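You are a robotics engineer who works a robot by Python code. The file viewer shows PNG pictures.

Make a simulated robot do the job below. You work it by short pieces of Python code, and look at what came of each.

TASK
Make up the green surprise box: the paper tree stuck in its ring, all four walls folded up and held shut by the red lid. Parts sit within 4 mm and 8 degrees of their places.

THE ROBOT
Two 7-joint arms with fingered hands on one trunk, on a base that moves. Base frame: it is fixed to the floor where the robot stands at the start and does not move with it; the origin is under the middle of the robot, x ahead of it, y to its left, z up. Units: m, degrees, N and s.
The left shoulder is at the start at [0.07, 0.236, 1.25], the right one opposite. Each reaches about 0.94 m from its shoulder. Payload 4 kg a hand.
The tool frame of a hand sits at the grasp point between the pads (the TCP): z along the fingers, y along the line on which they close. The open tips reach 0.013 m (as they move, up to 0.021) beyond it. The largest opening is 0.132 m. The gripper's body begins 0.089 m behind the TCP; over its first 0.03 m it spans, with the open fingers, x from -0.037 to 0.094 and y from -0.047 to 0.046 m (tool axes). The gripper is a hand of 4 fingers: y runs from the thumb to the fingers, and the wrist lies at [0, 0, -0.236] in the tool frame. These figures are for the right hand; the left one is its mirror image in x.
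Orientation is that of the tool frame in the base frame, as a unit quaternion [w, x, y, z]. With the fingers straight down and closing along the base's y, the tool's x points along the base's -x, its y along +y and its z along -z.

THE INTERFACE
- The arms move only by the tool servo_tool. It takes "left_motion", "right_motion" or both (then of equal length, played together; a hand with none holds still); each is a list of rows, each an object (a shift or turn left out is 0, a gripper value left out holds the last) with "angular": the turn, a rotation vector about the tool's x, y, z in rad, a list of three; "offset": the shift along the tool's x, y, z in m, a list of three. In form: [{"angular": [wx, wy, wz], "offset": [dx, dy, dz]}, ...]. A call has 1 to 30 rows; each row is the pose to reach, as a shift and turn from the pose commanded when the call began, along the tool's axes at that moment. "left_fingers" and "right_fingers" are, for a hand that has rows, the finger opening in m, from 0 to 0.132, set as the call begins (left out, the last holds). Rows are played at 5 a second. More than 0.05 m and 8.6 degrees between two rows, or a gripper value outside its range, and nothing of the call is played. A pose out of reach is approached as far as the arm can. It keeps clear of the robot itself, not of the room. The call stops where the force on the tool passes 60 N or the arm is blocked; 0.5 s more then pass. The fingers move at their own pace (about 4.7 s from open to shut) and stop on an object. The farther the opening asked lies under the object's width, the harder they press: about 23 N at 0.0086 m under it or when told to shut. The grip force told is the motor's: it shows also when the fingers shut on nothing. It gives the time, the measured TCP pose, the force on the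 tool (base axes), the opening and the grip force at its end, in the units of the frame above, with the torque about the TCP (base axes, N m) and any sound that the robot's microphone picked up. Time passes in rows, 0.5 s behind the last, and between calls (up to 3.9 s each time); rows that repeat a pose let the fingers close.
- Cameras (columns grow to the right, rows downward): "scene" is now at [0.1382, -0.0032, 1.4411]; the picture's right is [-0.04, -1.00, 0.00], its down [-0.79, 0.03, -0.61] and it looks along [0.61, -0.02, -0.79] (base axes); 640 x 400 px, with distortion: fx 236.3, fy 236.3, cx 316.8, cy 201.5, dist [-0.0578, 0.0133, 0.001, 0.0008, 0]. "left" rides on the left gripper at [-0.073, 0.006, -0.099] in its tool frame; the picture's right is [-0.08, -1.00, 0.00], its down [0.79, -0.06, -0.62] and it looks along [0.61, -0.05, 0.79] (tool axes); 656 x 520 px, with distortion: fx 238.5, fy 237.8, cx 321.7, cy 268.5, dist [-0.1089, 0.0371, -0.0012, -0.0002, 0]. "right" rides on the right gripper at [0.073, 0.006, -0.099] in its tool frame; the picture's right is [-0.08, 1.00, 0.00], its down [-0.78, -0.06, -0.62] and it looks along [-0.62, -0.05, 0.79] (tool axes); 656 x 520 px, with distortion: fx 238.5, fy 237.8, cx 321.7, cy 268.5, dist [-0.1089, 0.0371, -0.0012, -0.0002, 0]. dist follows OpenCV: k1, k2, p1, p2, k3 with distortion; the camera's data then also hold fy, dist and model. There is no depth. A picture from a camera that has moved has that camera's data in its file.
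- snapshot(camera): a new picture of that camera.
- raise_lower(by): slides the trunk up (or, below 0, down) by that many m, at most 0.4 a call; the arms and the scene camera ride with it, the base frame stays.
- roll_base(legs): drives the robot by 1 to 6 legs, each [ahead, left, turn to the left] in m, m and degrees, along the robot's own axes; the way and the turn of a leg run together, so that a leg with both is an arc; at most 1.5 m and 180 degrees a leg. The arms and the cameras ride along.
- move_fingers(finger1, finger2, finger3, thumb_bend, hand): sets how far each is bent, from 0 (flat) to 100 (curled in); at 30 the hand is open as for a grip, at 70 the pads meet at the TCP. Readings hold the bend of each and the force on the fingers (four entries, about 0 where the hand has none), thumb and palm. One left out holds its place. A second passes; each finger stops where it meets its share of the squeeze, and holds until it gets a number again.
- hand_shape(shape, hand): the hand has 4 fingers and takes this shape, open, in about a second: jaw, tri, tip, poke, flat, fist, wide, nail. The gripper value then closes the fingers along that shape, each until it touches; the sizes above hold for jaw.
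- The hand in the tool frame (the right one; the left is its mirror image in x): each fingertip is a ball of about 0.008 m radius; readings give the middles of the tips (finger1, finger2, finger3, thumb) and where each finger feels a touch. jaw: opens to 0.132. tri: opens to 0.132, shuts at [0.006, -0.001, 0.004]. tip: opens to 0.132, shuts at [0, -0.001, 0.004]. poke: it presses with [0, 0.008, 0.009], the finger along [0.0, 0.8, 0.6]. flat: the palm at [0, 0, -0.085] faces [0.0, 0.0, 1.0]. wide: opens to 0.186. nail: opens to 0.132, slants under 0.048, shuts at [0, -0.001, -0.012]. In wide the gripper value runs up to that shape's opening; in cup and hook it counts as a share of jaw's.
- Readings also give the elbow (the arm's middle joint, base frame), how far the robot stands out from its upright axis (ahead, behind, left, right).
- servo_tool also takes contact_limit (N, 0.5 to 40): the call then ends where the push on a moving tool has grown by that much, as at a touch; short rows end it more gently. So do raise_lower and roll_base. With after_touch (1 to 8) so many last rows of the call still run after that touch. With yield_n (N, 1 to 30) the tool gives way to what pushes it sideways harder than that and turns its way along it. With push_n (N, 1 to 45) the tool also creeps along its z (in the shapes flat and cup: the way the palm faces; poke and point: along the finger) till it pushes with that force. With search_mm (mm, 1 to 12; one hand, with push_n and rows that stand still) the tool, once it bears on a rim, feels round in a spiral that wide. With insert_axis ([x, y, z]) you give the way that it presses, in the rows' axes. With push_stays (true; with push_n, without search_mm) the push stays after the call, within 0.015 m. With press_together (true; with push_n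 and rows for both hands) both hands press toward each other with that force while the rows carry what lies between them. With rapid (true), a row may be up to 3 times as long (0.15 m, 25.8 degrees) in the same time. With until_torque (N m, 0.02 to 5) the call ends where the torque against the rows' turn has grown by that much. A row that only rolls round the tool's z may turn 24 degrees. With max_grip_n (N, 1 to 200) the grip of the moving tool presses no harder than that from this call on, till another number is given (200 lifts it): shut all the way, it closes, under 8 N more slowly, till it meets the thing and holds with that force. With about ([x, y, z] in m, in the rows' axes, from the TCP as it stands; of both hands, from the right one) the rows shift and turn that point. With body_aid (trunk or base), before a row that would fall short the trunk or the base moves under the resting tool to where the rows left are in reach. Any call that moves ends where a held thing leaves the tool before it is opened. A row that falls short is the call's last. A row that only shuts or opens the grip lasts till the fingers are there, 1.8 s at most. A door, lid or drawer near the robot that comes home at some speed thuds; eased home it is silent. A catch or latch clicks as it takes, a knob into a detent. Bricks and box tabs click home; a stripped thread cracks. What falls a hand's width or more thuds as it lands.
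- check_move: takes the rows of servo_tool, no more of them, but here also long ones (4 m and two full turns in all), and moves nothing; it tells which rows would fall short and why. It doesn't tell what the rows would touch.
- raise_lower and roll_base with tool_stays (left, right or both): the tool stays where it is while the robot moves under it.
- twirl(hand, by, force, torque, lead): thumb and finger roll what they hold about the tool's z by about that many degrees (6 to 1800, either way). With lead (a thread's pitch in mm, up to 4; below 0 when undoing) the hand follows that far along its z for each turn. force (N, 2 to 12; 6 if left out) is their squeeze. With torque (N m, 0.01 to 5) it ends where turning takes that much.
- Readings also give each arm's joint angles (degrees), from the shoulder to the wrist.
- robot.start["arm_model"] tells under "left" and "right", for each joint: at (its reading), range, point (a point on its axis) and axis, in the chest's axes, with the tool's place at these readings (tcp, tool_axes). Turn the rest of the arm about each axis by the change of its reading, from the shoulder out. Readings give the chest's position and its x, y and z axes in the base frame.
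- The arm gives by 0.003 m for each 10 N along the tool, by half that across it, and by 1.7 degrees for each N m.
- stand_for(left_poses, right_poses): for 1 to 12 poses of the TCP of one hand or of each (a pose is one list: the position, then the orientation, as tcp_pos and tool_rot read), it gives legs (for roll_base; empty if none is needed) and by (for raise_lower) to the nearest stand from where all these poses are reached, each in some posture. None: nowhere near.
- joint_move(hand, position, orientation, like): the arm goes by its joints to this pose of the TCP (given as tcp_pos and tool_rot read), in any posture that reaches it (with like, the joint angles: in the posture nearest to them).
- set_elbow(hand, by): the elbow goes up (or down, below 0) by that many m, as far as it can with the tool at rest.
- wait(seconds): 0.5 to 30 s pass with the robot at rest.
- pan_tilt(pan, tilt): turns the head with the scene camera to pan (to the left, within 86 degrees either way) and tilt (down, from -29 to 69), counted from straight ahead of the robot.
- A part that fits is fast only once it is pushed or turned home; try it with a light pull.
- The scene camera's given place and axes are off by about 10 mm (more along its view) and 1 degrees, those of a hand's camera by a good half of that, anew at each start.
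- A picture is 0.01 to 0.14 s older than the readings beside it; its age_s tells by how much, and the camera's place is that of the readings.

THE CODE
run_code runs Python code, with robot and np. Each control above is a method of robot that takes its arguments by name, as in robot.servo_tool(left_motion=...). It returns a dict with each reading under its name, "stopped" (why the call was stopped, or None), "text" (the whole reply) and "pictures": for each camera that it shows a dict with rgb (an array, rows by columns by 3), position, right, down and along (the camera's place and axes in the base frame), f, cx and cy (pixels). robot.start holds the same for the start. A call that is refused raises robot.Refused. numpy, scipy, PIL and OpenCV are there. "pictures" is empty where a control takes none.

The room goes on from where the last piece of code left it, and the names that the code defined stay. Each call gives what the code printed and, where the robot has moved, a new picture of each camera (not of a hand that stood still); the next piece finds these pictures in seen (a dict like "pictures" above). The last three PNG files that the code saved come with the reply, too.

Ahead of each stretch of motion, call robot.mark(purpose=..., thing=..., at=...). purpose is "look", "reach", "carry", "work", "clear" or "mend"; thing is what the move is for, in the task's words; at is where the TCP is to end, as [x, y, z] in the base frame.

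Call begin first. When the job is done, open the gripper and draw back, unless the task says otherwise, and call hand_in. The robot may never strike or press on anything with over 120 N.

Request:
begin()

```text
The code runs in /workdir/runs/start0.
time: 0.0
left_tcp_pos: [0.5237, 0.431, 1.0774]
left_tool_rot: [-0.001, 0.0, 1.0, 0.0]
left_wrist_force: [-0.2, -0.7, 0.3]
left_torque: [0.0, -0.03, 0.02]
left_opening: 0.1319
left_grasp_force: 0.0
left_shape: jaw
left_bend: [30.0, 30.0, 30.0, 30.0]
left_finger forces: [0.0, 0.1, 0.0, 0.0, 0.0, 0.0]
left_fingertips: [[-0.023, 0.0743, 0.0053], [-0.0003, 0.0734, 0.0051], [0.0232, 0.0736, 0.005], [0.0002, -0.0762, 0.0037]]
left_joint angles: [-28.9, 141.0, 13.6, 97.5, -56.6, 39.0, -140.6]
left_elbow: [0.2276, 0.4466, 1.4772]
right_tcp_pos: [0.4443, -0.4244, 1.0547]
right_tool_rot: [-0.001, 0.001, 1.0, 0.0]
right_wrist_force: [0.3, 0.0, -0.1]
right_torque: [-0.04, 0.0, -0.03]
right_opening: 0.1319
right_grasp_force: 0.1
right_shape: jaw
right_bend: [30.0, 30.0, 30.0, 30.0]
right_finger forces: [0.1, 0.0, 0.0, 0.0, 0.0, 0.1]
right_fingertips: [[0.0228, 0.0737, 0.0048], [-0.0003, 0.0739, 0.0043], [-0.0224, 0.074, 0.0052], [-0.0005, -0.075, 0.0043]]
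right_joint angles: [-16.9, 133.1, 7.7, 114.8, -58.2, 30.8, 43.5]
right_elbow: [0.1724, -0.485, 1.4702]
trunk travel left (down, up): [-0.729, 0.211]
robot x, y, heading: [-0.0005, 0.0005, 0.2]
stands out: [0.623, 0.288, 0.527, 0.569]
chest position: [0.0037, -0.0009, 1.2509]
chest axes: [[1.0, 0.0, -0.0029], [0.0, 1.0, 0.0001], [0.0029, -0.0001, 1.0]]
head pan, tilt: [-2.1, 52.4]
at 0 s; pictures: scene, right, left
```

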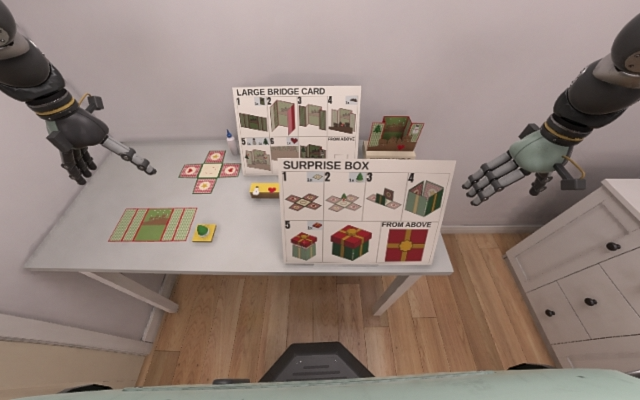

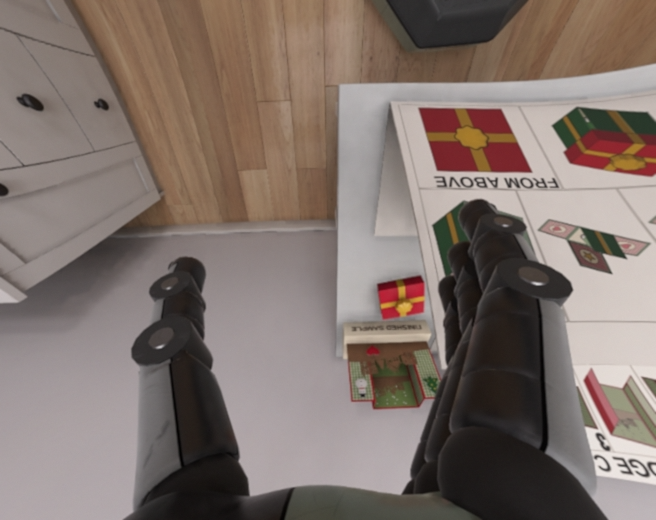

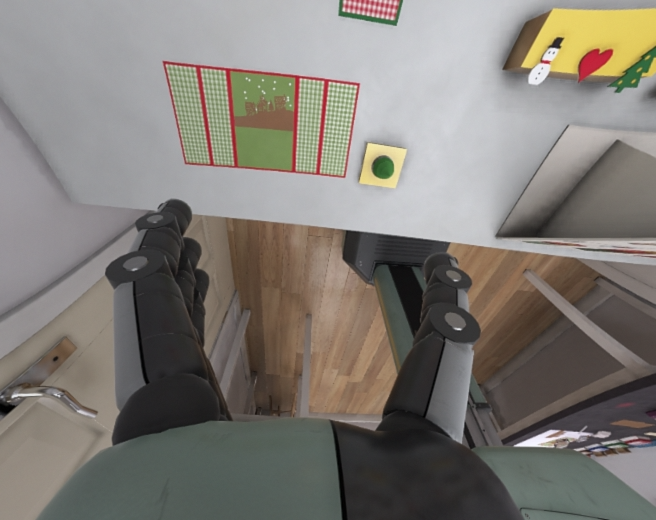

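```python
from PIL import Image
import cv2
print(robot.start.keys())
for k,p in robot.start['pictures'].items():
    print(k,{a:b for a,b in p.items() if a!='rgb'})
    Image.fromarray(p['rgb']).save(f'{k}0.jpg')
print(robot.start['arm_model'])
def crop(img,box,s,name):
    im=Image.fromarray(img).crop(box)
    im=im.resize((int(im.width*s),int(im.height*s)),Image.BICUBIC); im.save(name)
P=robot.start['pictures']
crop(P['scene']['rgb'],(270,150,470,280),6,'a.png')
crop(P['scene']['rgb'],(160,75,440,225),5,'b.png')
crop(P['right']['rgb'],(330,80,656,480),3,'c.png')
```

```text
dict_keys(['stopped', 'text', 'time', 'left_tcp_pos', 'left_tool_rot', 'left_wrist_force', 'left_torque', 'left_opening', 'left_grasp_force', 'left_shape', 'left_bend', 'left_finger forces', 'left_fingertips', 'left_joint angles', 'left_elbow', 'right_tcp_pos', 'right_tool_rot', 'right_wrist_force', 'right_torque', 'right_opening', 'right_grasp_force', 'right_shape', 'right_bend', 'right_finger forces', 'right_fingertips', 'right_joint angles', 'right_elbow', 'trunk travel left (down, up)', 'robot x, y, heading', 'stands out', 'chest position', 'chest axes', 'head pan, tilt', 'pictures', 'arm_model'])
scene {'position': array([ 0.1382, -0.0032,  1.4411]), 'right': array([-0.0368, -0.9993,  0.    ]), 'down': array([-0.7934,  0.0292, -0.608 ]), 'along': array([ 0.6076, -0.0224, -0.794 ]), 'f': 236.3, 'cx': 316.8, 'cy': 201.5, 'fy': 236.3, 'dist': array([-0.0578,  0.0133,  0.001 ,  0.0008,  0.    ]), 'model': 'radial', 'age_s': 0.024}
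right {'position': array([ 0.371 , -0.4198,  1.1546]), 'right': array([0.0763, 0.9971, 0.0014]), 'down': array([ 0.7854, -0.061 ,  0.6159]), 'along': array([ 0.6142, -0.0459, -0.7878]), 'f': 238.5, 'cx': 321.7, 'cy': 268.5, 'fy': 237.8, 'dist': array([-0.1089,  0.0371, -0.0012, -0.0002,  0.    ]), 'model': 'radial', 'age_s': 0.03}
left {'position': array([0.5954, 0.4388, 1.1762]), 'right': array([ 7.880e-02, -9.969e-01,  9.000e-04]), 'down': array([-0.7839, -0.0614,  0.6179]), 'along': array([-0.6159, -0.0494, -0.7863]), 'f': 238.5, 'cx': 321.7, 'cy': 268.5, 'fy': 237.8, 'dist': array([-0.1089,  0.0371, -0.0012, -0.0002,  0.    ]), 'model': 'radial', 'age_s': 0.022}
{'left': {'at': [-28.86, 140.98, 13.59, 97.51, -56.65, 39.0, -140.57], 'range': [[-66.0, 170.0], [-23.0, 147.0], [-147.0, 147.0], [2.0, 144.0], [-84.0, 84.0], [-115.0, 115.0], [-172.0, 172.0]], 'point': [[0.0663, 0.1623, 0.0005], [0.0663, 0.2356, 0.0005], [0.1052, 0.3012, 0.0715], [0.2249, 0.4486, 0.2266], [0.4832, 0.3937, 0.1279], [0.5148, 0.4318, 0.0671], [0.5151, 0.4318, 0.0121]], 'axis': [[0.0, -1.0, 0.0001], [0.8773, 0.0, -0.48], [-0.3729, -0.6296, -0.6815], [-0.0877, 0.7551, -0.6497], [-0.4905, -0.6004, -0.6316], [-0.7724, 0.6351, -0.0038], [-0.0048, 0.0, 1.0]], 'slides': [False, False, False, False, False, False, False], 'tcp': [0.516, 0.4318, -0.1693], 'tool_axes': [[-1.0, -0.0001, -0.0048], [-0.0001, 1.0, 0.0], [0.0048, 0.0, -1.0]]}, 'right': {'at': [-16.86, 133.14, 7.68, 114.83, -58.2, 30.77, 43.47], 'range': [[-66.0, 170.0], [-23.0, 147.0], [-147.0, 147.0], [2.0, 144.0], [-84.0, 84.0], [-115.0, 115.0], [-172.0, 172.0]], 'point': [[0.0663, -0.1622, 0.0005], [0.0663, -0.2354, 0.0005], [0.0868, -0.3115, 0.0687], [0.1652, -0.486, 0.222], [0.4091, -0.3965, 0.1125], [0.437, -0.4256, 0.0452], [0.4373, -0.4256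, -0.0098]], 'axis': [[0.0, -1.0, 0.0001], [-0.9579, 0.0, 0.2872], [0.1964, -0.7297, 0.655], [0.0797, 0.6777, 0.731], [0.5886, -0.6239, 0.5142], [0.7257, 0.6879, 0.004], [0.005, 0.0005, -1.0]], 'slides': [False, False, False, False, False, False, False], 'tcp': [0.4382, -0.4255, -0.1912], 'tool_axes': [[-1.0, 0.0001, -0.005], [0.0001, 1.0, 0.0005], [0.005, 0.0005, -1.0]]}}
at 0 s; pictures: a.png, b.png, c.png
```

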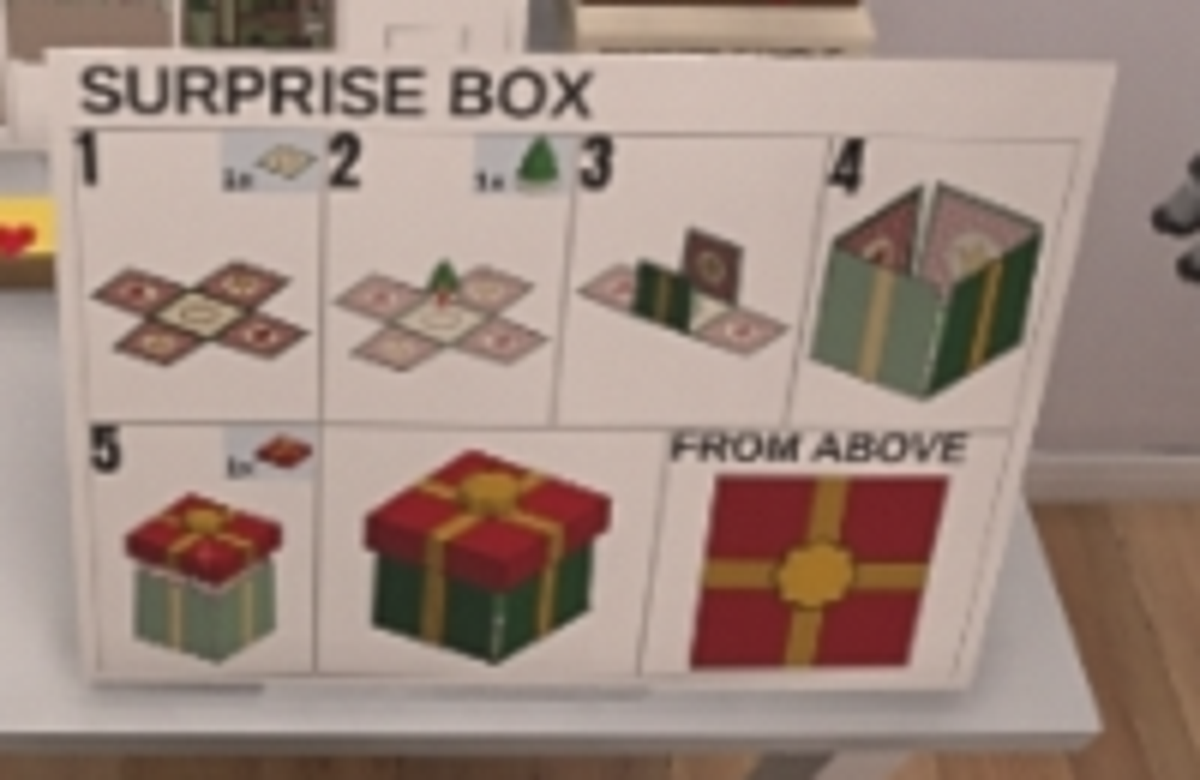

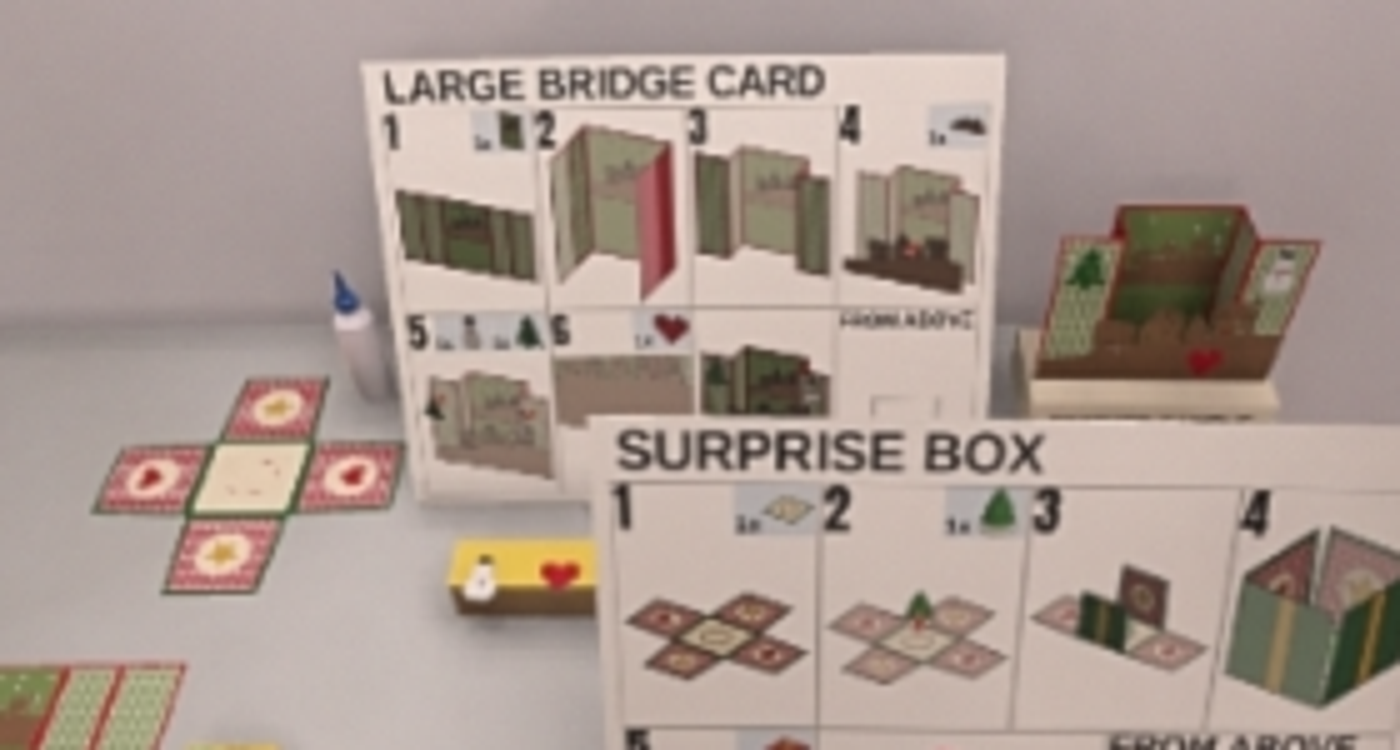

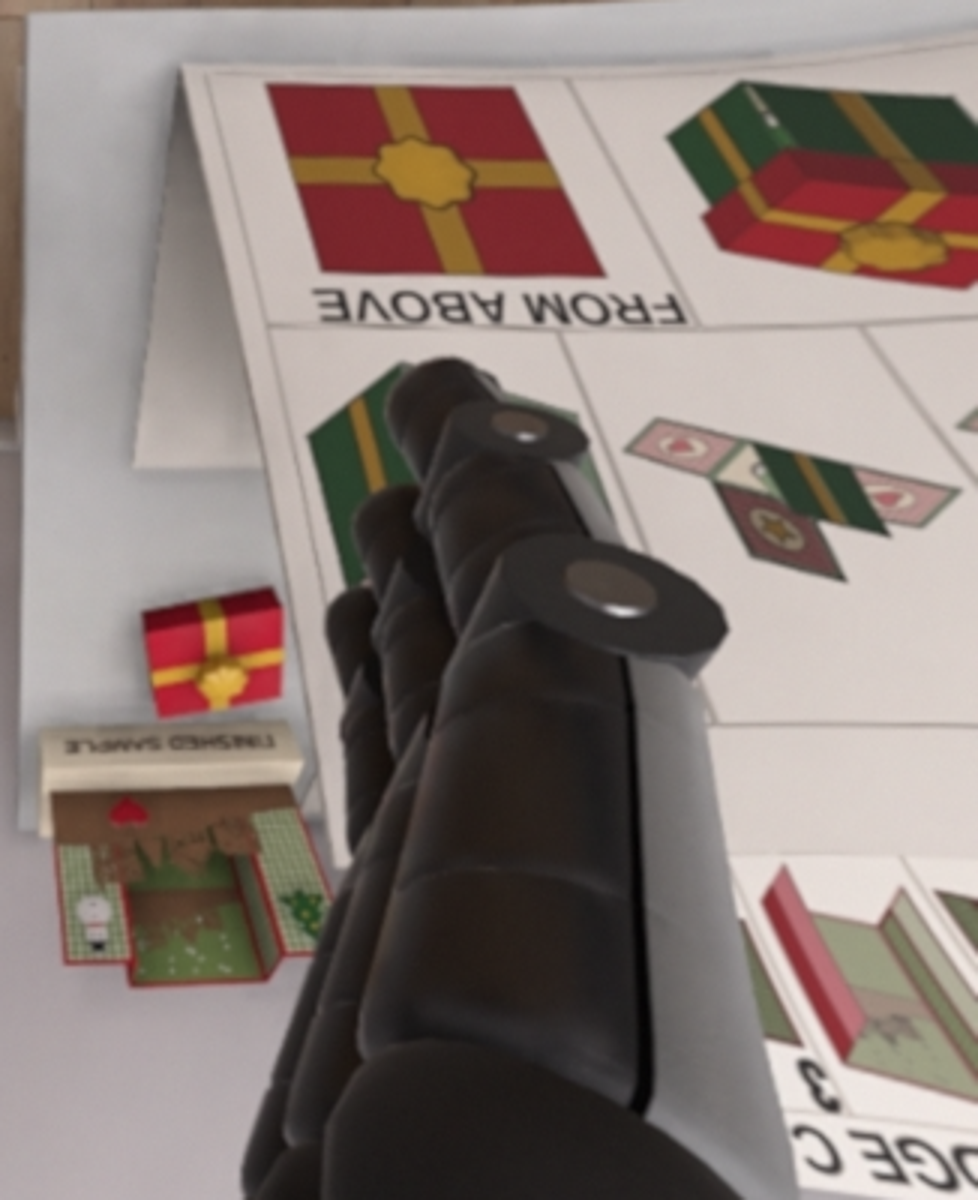

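```python
crop(P['left']['rgb'],(300,0,656,260),4,'a.png')
crop(P['scene']['rgb'],(100,120,290,260),7,'b.png')
def ray(p,uv):
    K=np.array([[p['f'],0,p['cx']],[0,p.get('fy',p['f']),p['cy']],[0,0,1]])
    n=cv2.undistortPointsIter(np.array(uv,float).reshape(-1,1,2),K,np.array(p['dist']),None,None,(cv2.TERM_CRITERIA_COUNT|cv2.TERM_CRITERIA_EPS,100,1e-10)).reshape(-1,2)
    d=n[:,:1]*p['right']+n[:,1:]*p['down']+p['along']
    d/=np.linalg.norm(d,axis=1)[:,None]
    return d[0] if np.ndim(uv)==1 else d
def onz(p,uv,z):
    d=ray(p,uv); o=np.array(p['position'])
    t=(z-o[2])/d[...,2]
    return o+d*np.array(t)[...,None]
def proj(p,X):
    X=np.atleast_2d(np.array(X,float))-p['position']
    R=np.array([p['right'],p['down'],p['along']])
    Xc=X@R.T
    K=np.array([[p['f'],0,p['cx']],[0,p.get('fy',p['f']),p['cy']],[0,0,1]])
    uv,_=cv2.projectPoints(Xc.reshape(-1,1,3),np.zeros(3),np.zeros(3),K,np.array(p['dist']))
    return uv.reshape(-1,2)
def tri(obs):
    A=np.zeros((3,3));b=np.zeros(3);L=[]
    for p,uv in obs:
        d=ray(p,uv);M=np.eye(3)-np.outer(d,d);A+=M;b+=M@p['position'];L.append((M,p['position']))
    X=np.linalg.solve(A,b)
    return X,[round(float(np.linalg.norm(M@(X-o))),4) for M,o in L]
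np.set_printoptions(precision=4,suppress=True)
print(tri([(P['scene'],(108,241)),(P['left'],(184,165))]))
print(tri([(P['scene'],(188,241)),(P['left'],(346,178))]))
print(tri([(P['scene'],(197,208)),(P['left'],(360,83))]))
print(tri([(P['scene'],(124,208)),(P['left'],(163,61))]))
print(tri([(P['scene'],(453.5,272)),(P['right'],(339,84))]))
```

```text
(array([0.492 , 0.6364, 0.8089]), [0.0028, 0.0028])
(array([0.4874, 0.3867, 0.799 ]), [0.0062, 0.0062])
(array([0.6112, 0.3875, 0.8026]), [0.0039, 0.0039])
(array([0.6125, 0.6299, 0.8177]), [0.0009, 0.0009])
(array([ 0.3639, -0.3979,  0.8007]), [0.0006, 0.0006])
at 0 s; pictures: a.png, b.png
```

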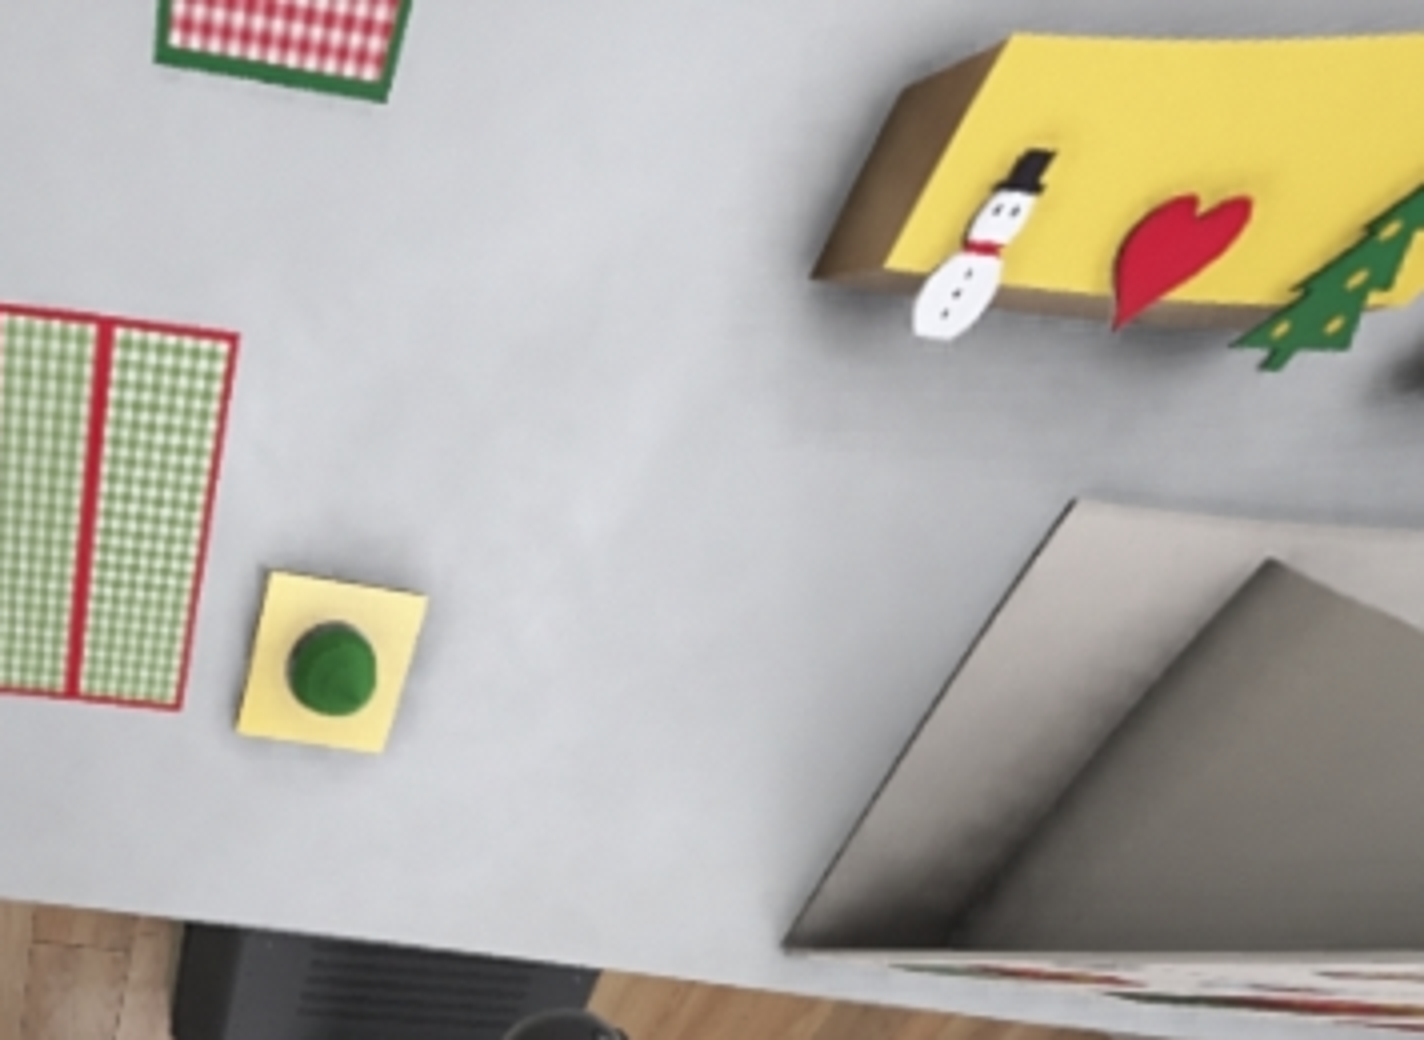

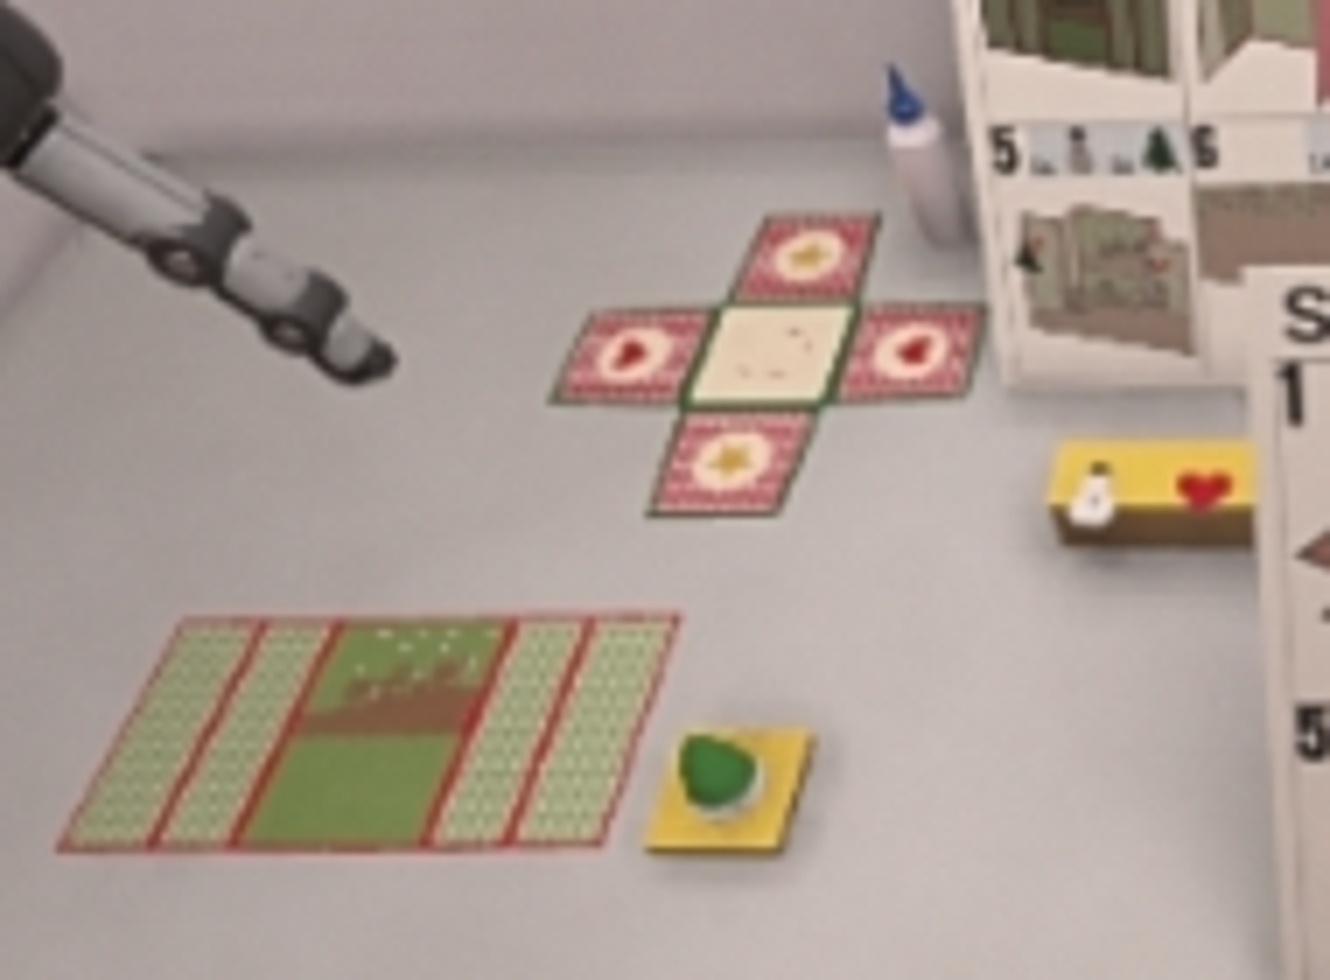

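```python
def ortho(p,x0,x1,y0,y1,z,res=0.001,grid=0.05,name=None):
    # up = +x, left=+y
    xs=np.arange(x1,x0,-res); ys=np.arange(y1,y0,-res)
    XX,YY=np.meshgrid(xs,ys,indexing='ij')
    X=np.stack([XX,YY,np.full_like(XX,z)],-1)-p['position']
    R=np.array([p['right'],p['down'],p['along']])
    Xc=X@R.T
    zc=np.maximum(Xc[...,2],1e-3)
    a=Xc[...,0]/zc;b=Xc[...,1]/zc
    k1,k2,p1,p2,k3=p['dist'];r2=a*a+b*b
    f=1+k1*r2+k2*r2**2+k3*r2**3
    u=(a*f+2*p1*a*b+p2*(r2+2*a*a))*p['f']+p['cx'];v=(b*f+p1*(r2+2*b*b)+2*p2*a*b)*p['fy']+p['cy']
    im=cv2.remap(p['rgb'],u.astype(np.float32),v.astype(np.float32),cv2.INTER_CUBIC)
    im=np.ascontiguousarray(im)
    if grid:
        o=im.copy()
        for x in np.arange(np.ceil(x0/grid)*grid,x1,grid):
            r=int(round((x1-x)/res));cv2.line(o,(0,r),(im.shape[1],r),(0,200,255),1)
        for y in np.arange(np.ceil(y0/grid)*grid,y1,grid):
            c=int(round((y1-y)/res));cv2.line(o,(c,0),(c,im.shape[0]),(0,200,255),1)
        im=cv2.addWeighted(im,0.7,o,0.3,0)
        for x in np.arange(np.ceil(x0/grid)*grid,x1,grid):
            r=int(round((x1-x)/res));cv2.putText(im,f'{x:.2f}',(0,r-2),0,0.4,(0,0,255),1)
        for y in np.arange(np.ceil(y0/grid)*grid,y1,grid):
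            c=int(round((y1-y)/res));cv2.putText(im,f'{y:.2f}',(c+1,12),0,0.4,(0,0,255),1)
    if name: Image.fromarray(im).save(name)
    return im
ortho(P['scene'],0.3,1.1,-0.5,1.0,0.80,name='a.png')
ortho(P['right'],0.3,1.1,-0.6,0.2,0.80,name='b.png')
ortho(P['left'],0.3,0.8,-0.2,0.9,0.80,name='c.png');
```

```text
at 0 s; pictures: a.png, b.png, c.png
```

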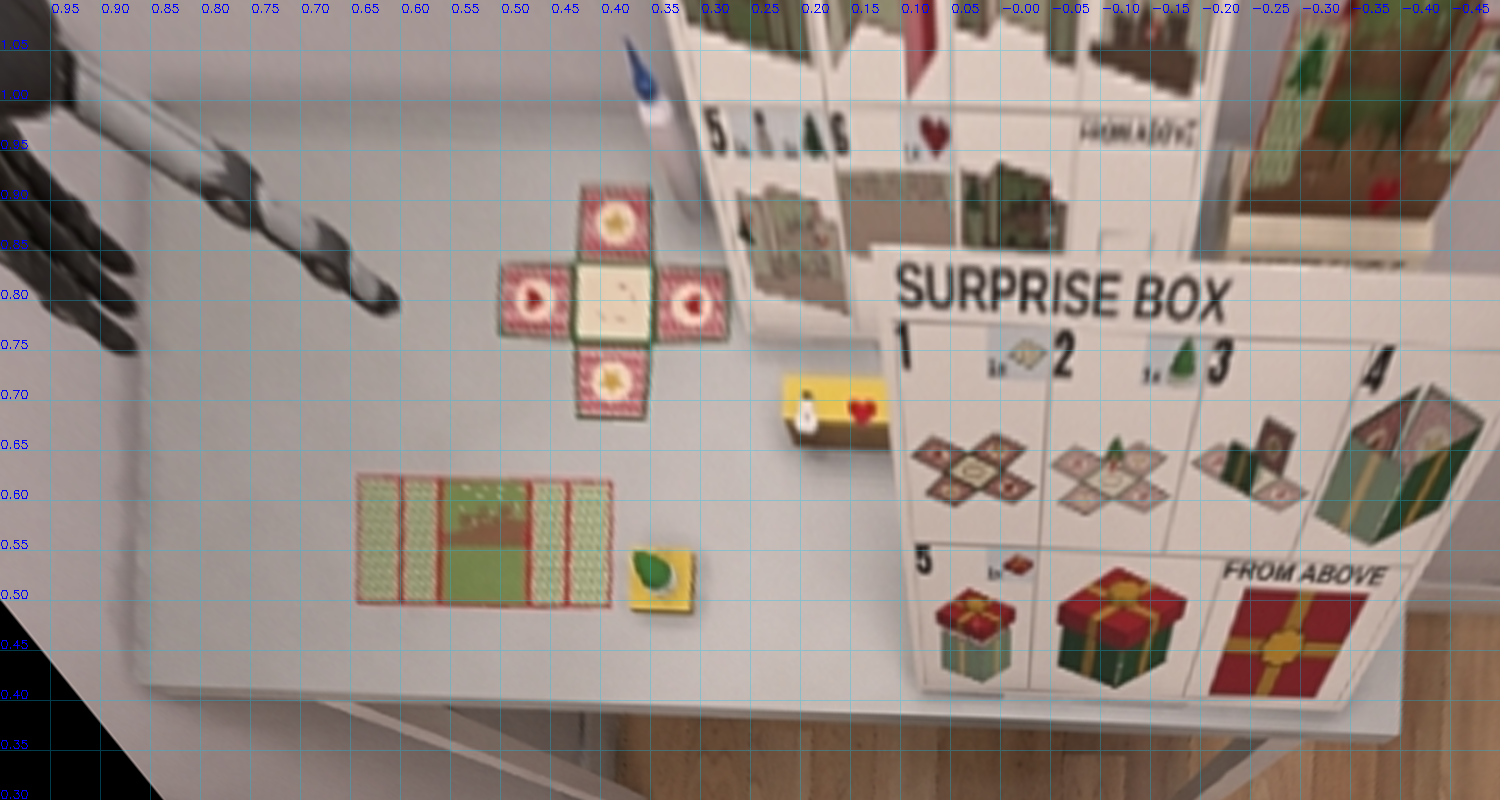

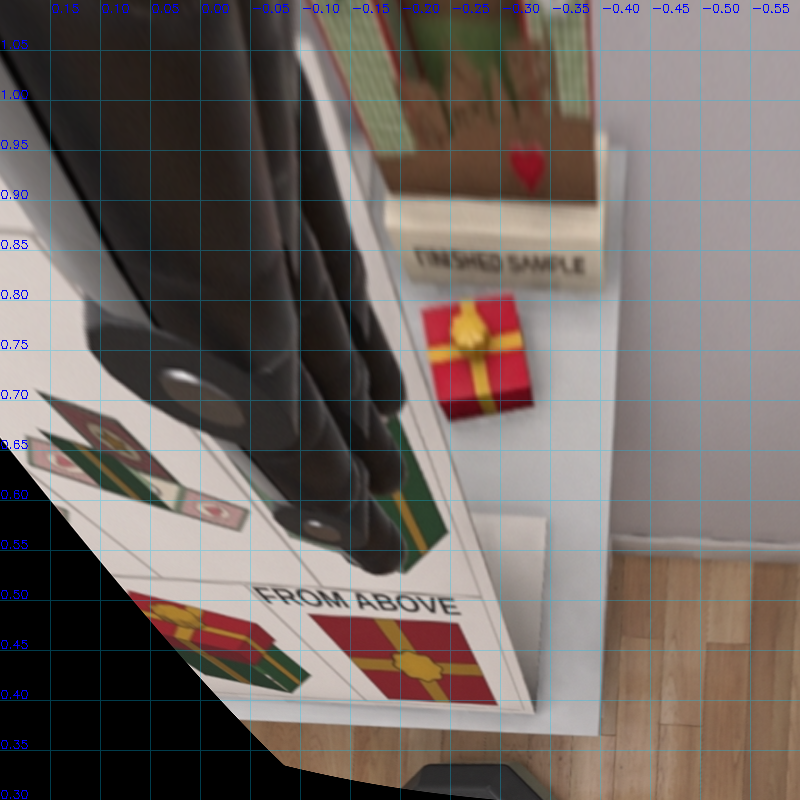

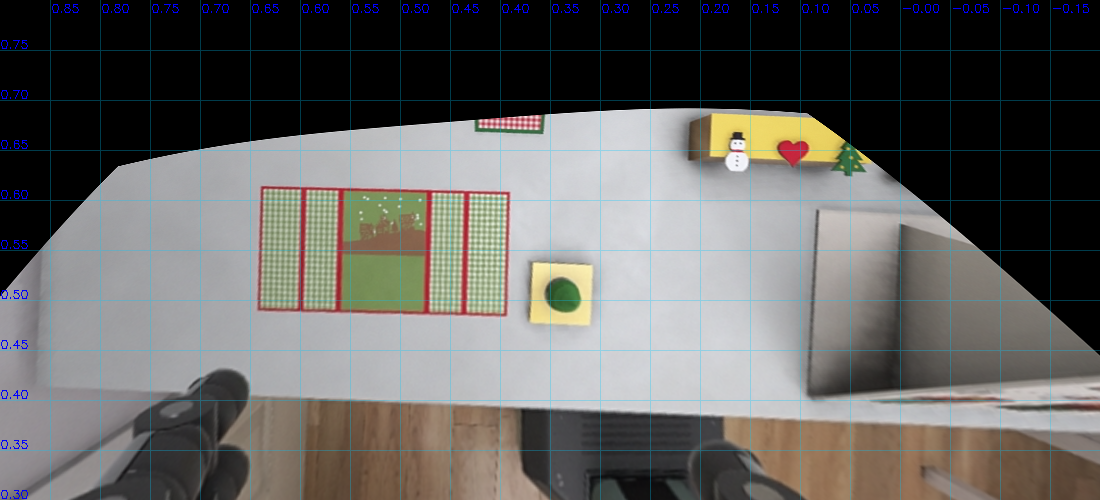

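```python
from scipy.spatial.transform import Rotation as Rot, Slerp
from scipy.optimize import least_squares
s=P['scene']
d1=ray(s,(278,158));d2=ray(s,(456,160.5));n=np.cross(d1,d2)
r=P['right']
for uv in [(580,365.5),(650,365)]:
    d=ray(r,uv);t=n@(s['position']-r['position'])/(n@d);print('card top',r['position']+t*d)
for d in (d1,d2):
    t=(0.49-s['position'][0])/d[0];print(s['position']+t*d)
for uv in [(232.5,87),(361,86)]:
    d=ray(s,uv);t=(0.855-s['position'][0])/d[0];print('card2 top',s['position']+t*d)
print('glue',onz(s,(235,154),0.8)); d=ray(s,(227,129));t=(0.895-s['position'][0])/d[0];print(s['position']+t*d)
AM=robot.start['arm_model']
def fk(h,q):
    m=AM[h];R=np.eye(3);t=np.zeros(3);pts=[]
    for i in range(7):
        p=np.array(m['point'][i]);a=np.array(m['axis'][i]);a=a/np.linalg.norm(a)
        pts.append(R@p+t)
        Ri=Rot.from_rotvec(a*np.radians(q[i]-m['at'][i])).as_matrix()
        t=t+R@(p-Ri@p);R=R@Ri
    return R@np.array(m['tcp'])+t,R@np.array(m['tool_axes']).T,np.array(pts)
def q2R(q): return Rot.from_quat([q[1],q[2],q[3],q[0]]).as_matrix()
def R2q(R):
    q=Rot.from_matrix(R).as_quat();return [float(q[3]),float(q[0]),float(q[1]),float(q[2])]
print(fk('left',robot.start['left_joint angles']))
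crop(P['scene']['rgb'],(0,40,200,200),6,'a.png')
crop(P['scene']['rgb'],(440,90,640,230),6,'b.png')
crop(P['left']['rgb'],(80,180,500,450),3.3,'c.png')
```

```text
card top [ 0.5235 -0.2603  1.0806]
card top [ 0.5296 -0.2142  1.0773]
[0.49   0.0602 1.1258]
[ 0.49   -0.3074  1.1088]
card2 top [0.855  0.2285 1.0929]
card2 top [ 0.855  -0.1665  1.0868]
glue [0.8857 0.304  0.8   ]
[0.895  0.3052 0.9146]
(array([ 0.5162,  0.4316, -0.1695]), array([[-1.    ,  0.0011,  0.0049],
       [ 0.0011,  1.    , -0.0002],
       [-0.0049, -0.0002, -1.    ]]), array([[0.0663, 0.1623, 0.0005],
       [0.0663, 0.2356, 0.0005],
       [0.1053, 0.3012, 0.0715],
       [0.2251, 0.4485, 0.2266],
       [0.4833, 0.3936, 0.1277],
       [0.515 , 0.4316, 0.0669],
       [0.5153, 0.4316, 0.0119]]))
at 0 s; pictures: a.png, b.png, c.png
```

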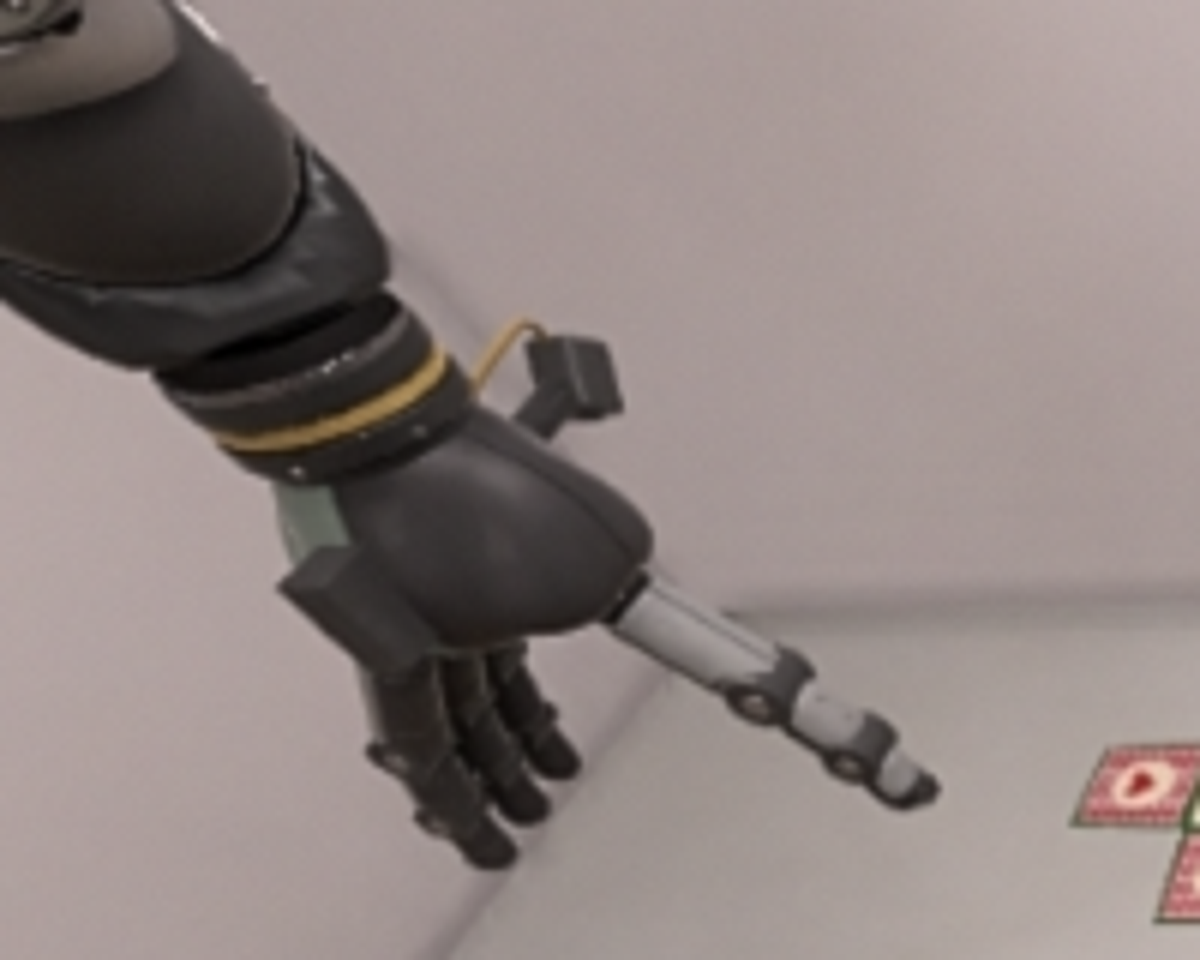

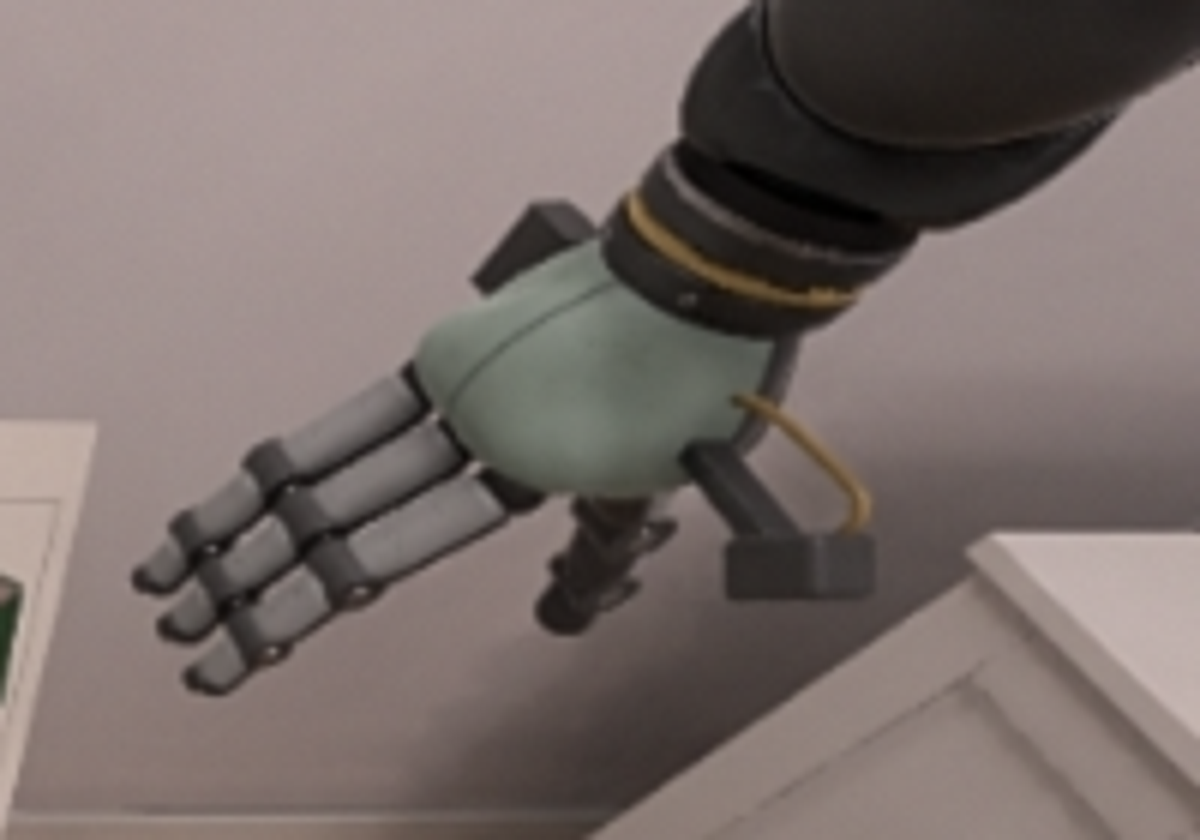

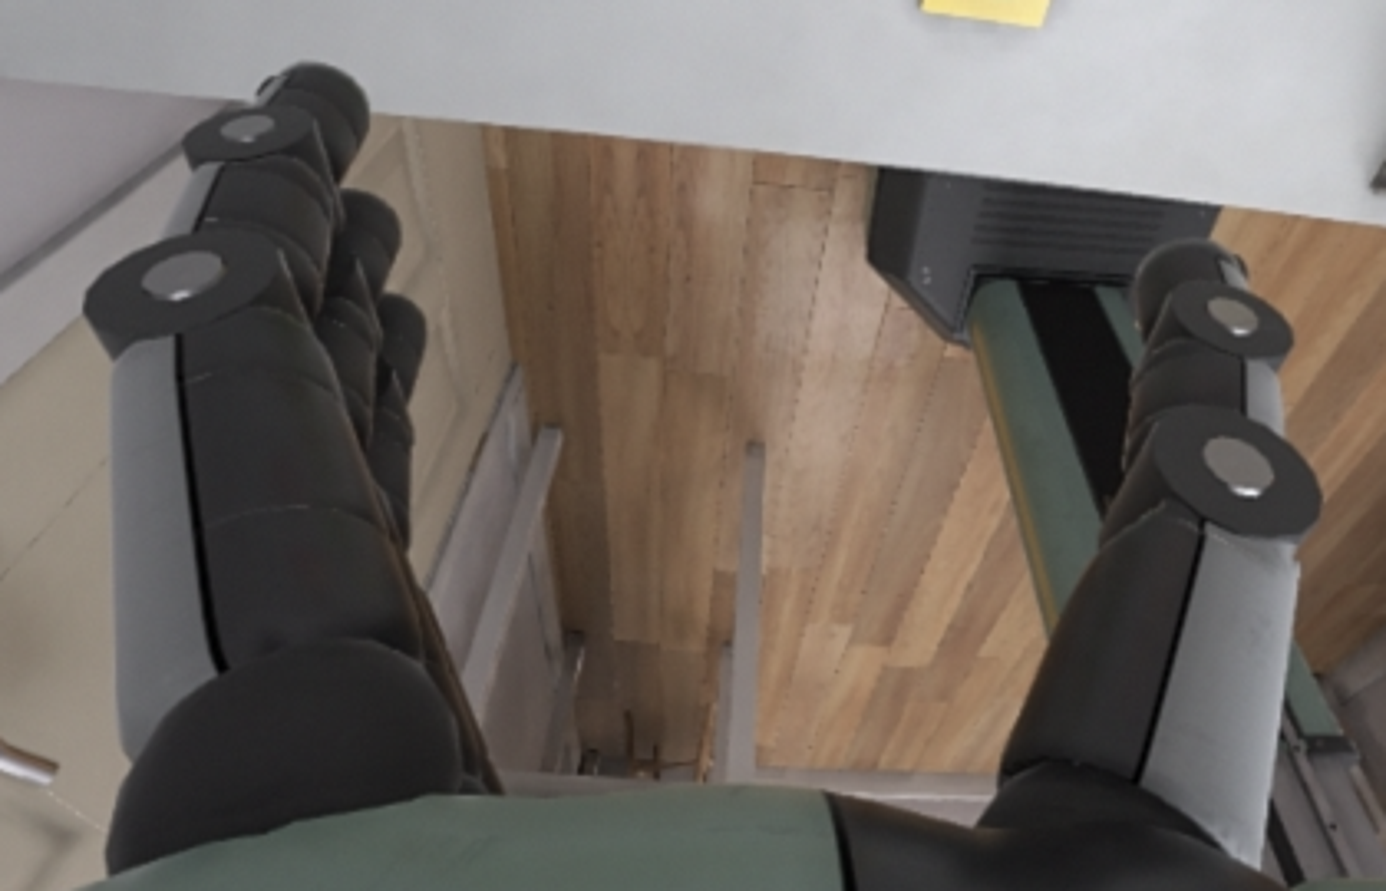

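```python
last=dict(robot.start)
CMD={h:(np.array(last[h+'_tcp_pos']),q2R(last[h+'_tool_rot'])) for h in('left','right')}
LOG=[]   # pictures with the hand pose
def pose(h): return np.array(last[h+'_tcp_pos']),q2R(last[h+'_tool_rot'])
def keep(r):
    global last
    last.update({k:v for k,v in r.items() if k!='pictures'})
    for c,p in r.get('pictures',{}).items():
        e=dict(p);e['cam']=c;e['t']=last['time']
        if c in CMD: e['tcp'],e['R']=pose(c);e['tips']=np.array(last[c+'_fingertips'])
        e['state']={k:v for k,v in last.items() if k not in('pictures','text','arm_model')}
        LOG.append(e)
    return r
keep(robot.start)
def Rz(a): return Rot.from_euler('z',a,degrees=True).as_matrix()
def Ry(a): return Rot.from_euler('y',a,degrees=True).as_matrix()
def Rx(a): return Rot.from_euler('x',a,degrees=True).as_matrix()
R0=np.diag([-1.,1,-1])
def down(yaw): return Rz(yaw)@R0
def rows_for(h,poses):
    p0,Ra=CMD[h]
    return [{'offset':(Ra.T@(np.array(p)-p0)).tolist(),'angular':Rot.from_matrix(Ra.T@R).as_rotvec().tolist()} for p,R in poses]
def ease(n,a=0.25,b=0.25):
    t=(np.arange(n)+0.5)/n
    v=np.minimum(1,np.minimum(t/a if a else 1,(1-t)/b if b else 1))*np.ones(n)
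    return np.cumsum(v)/v.sum()
def line(A,B,n,a=0.25,b=0.25):
    rv=Rot.from_matrix(B[1]@A[1].T).as_rotvec()
    return [(np.array(A[0])+(np.array(B[0])-np.array(A[0]))*s,Rot.from_rotvec(rv*s).as_matrix()@A[1]) for s in ease(n,a,b)]
def show(r,hs=('left','right')):
    print('t',r.get('time'),'stopped:',r.get('stopped'))
    for h in hs:
        print(h,'pos',last[h+'_tcp_pos'],'rot',last[h+'_tool_rot'],'F',last[h+'_wrist_force'],'T',last[h+'_torque'],'open',last[h+'_opening'],'grip',last[h+'_grasp_force'])
        print('   ff',last[h+'_finger forces'],'tips',last[h+'_fingertips'],'q',last[h+'_joint angles'],'elbow',last[h+'_elbow'])
    for l in r['text'].split('\n'):
        if not any(l.startswith(k) for k in robot.start.keys()): print('  >',l)
def play(left=None,right=None,quiet=False,**kw):
    args={}
    if left is not None: args['left_motion']=rows_for('left',left)
    if right is not None: args['right_motion']=rows_for('right',right)
    r=keep(robot.servo_tool(**args,**kw))
    hs=[]
    for h,ps in(('left',left),('right',right)):
        if ps is None: continue
        hs.append(h)
        p,R=pose(h)
        if r['stopped'] or 'push_n' in kw or 'yield_n' in kw or np.linalg.norm(p-ps[-1][0])>0.005: CMD[h]=(p,R)
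        else: CMD[h]=(np.array(ps[-1][0],float),ps[-1][1])
    if not quiet: show(r,hs)
    return r
def check(left=None,right=None):
    args={}
    if left is not None: args['left_motion']=rows_for('left',left)
    if right is not None: args['right_motion']=rows_for('right',right)
    print(robot.check_move(**args)['text'])
p0=CMD['left'][0]
pT=np.array([0.508,0.340,0.93])
path=[(p0+(pT-p0)*s,down(170*s)) for s in ease(26,0.15,0.2)]
check(left=path)
```

```text
every row is in reach
left fingertips at the last pose, as now bent (base frame): [[0.47, 0.272, 0.925], [0.493, 0.268, 0.925], [0.516, 0.264, 0.925], [0.519, 0.416, 0.926]]
at 0 s; pictures: scene
```

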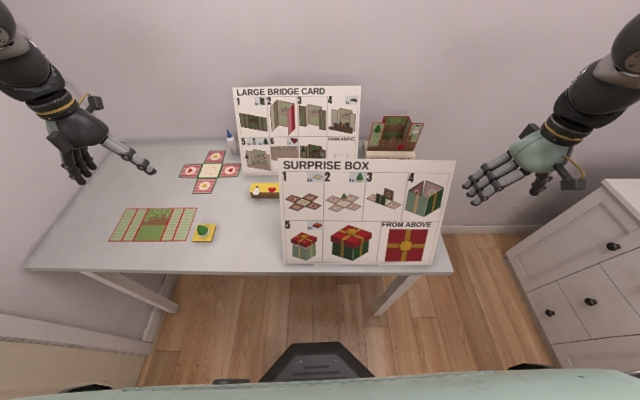

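```python
robot.mark(purpose='reach',thing='paper tree',at=[0.508,0.34,0.83])
path=[(p0+(pT-p0)*s,down(178*s)) for s in ease(27,0.15,0.2)]
r=play(left=path[:13],left_fingers=0.09)
r=play(left=path[13:],left_fingers=0.06)
print([(e['cam'],e['t']) for e in LOG])
L=[e for e in LOG if e['cam']=='left']
crop(L[1]['rgb'],(0,0,656,520),2,'a.png');crop(L[2]['rgb'],(0,0,656,520),2,'b.png')
```

```text
t 3.1 stopped: None
left pos [0.5148, 0.386, 1.0029] rot [0.0, -0.692, 0.722, 0.0] F [-0.9, 0.8, 0.2] T [0.03, 0.0, 0.05] open 0.0895 grip 0.0
   ff [0.1, 0.1, 0.0, 0.0, 0.1, 0.0] tips [[-0.0231, 0.0526, 0.0064], [-0.0007, 0.0528, 0.0066], [0.023, 0.0524, 0.0055], [-0.0003, -0.0542, 0.0046]] q [-44.0, 130.1, 34.1, 102.9, -66.6, 23.0, -48.6] elbow [0.2522, 0.4897, 1.4048]
  > left joints allow a turn about the tool's z of: [130.0, -220.0]
t 7.1 stopped: None
left pos [0.5053, 0.3389, 0.9298] rot [-0.001, 1.0, -0.019, 0.0] F [0.3, -0.2, -0.8] T [0.0, -0.02, 0.01] open 0.0603 grip 0.1
   ff [0.1, 0.0, 0.1, 0.1, 0.1, 0.0] tips [[-0.0232, 0.0371, 0.0047], [0.0004, 0.0373, 0.0046], [0.0233, 0.0375, 0.0044], [-0.0004, -0.0403, 0.0036]] q [-55.2, 131.8, 38.2, 107.2, -60.4, 14.2, 50.2] elbow [0.2876, 0.4785, 1.3717]
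  > left joints allow a turn about the tool's z of: [230.0, -120.0]
[('scene', 0.0), ('right', 0.0), ('left', 0.0)]
Traceback (most recent call last):
  File "code6", line 7, in <module>
    crop(L[1]['rgb'],(0,0,656,520),2,'a.png');crop(L[2]['rgb'],(0,0,656,520),2,'b.png')
         ~^^^
IndexError: list index out of range
at 7 s; pictures: scene, left
```

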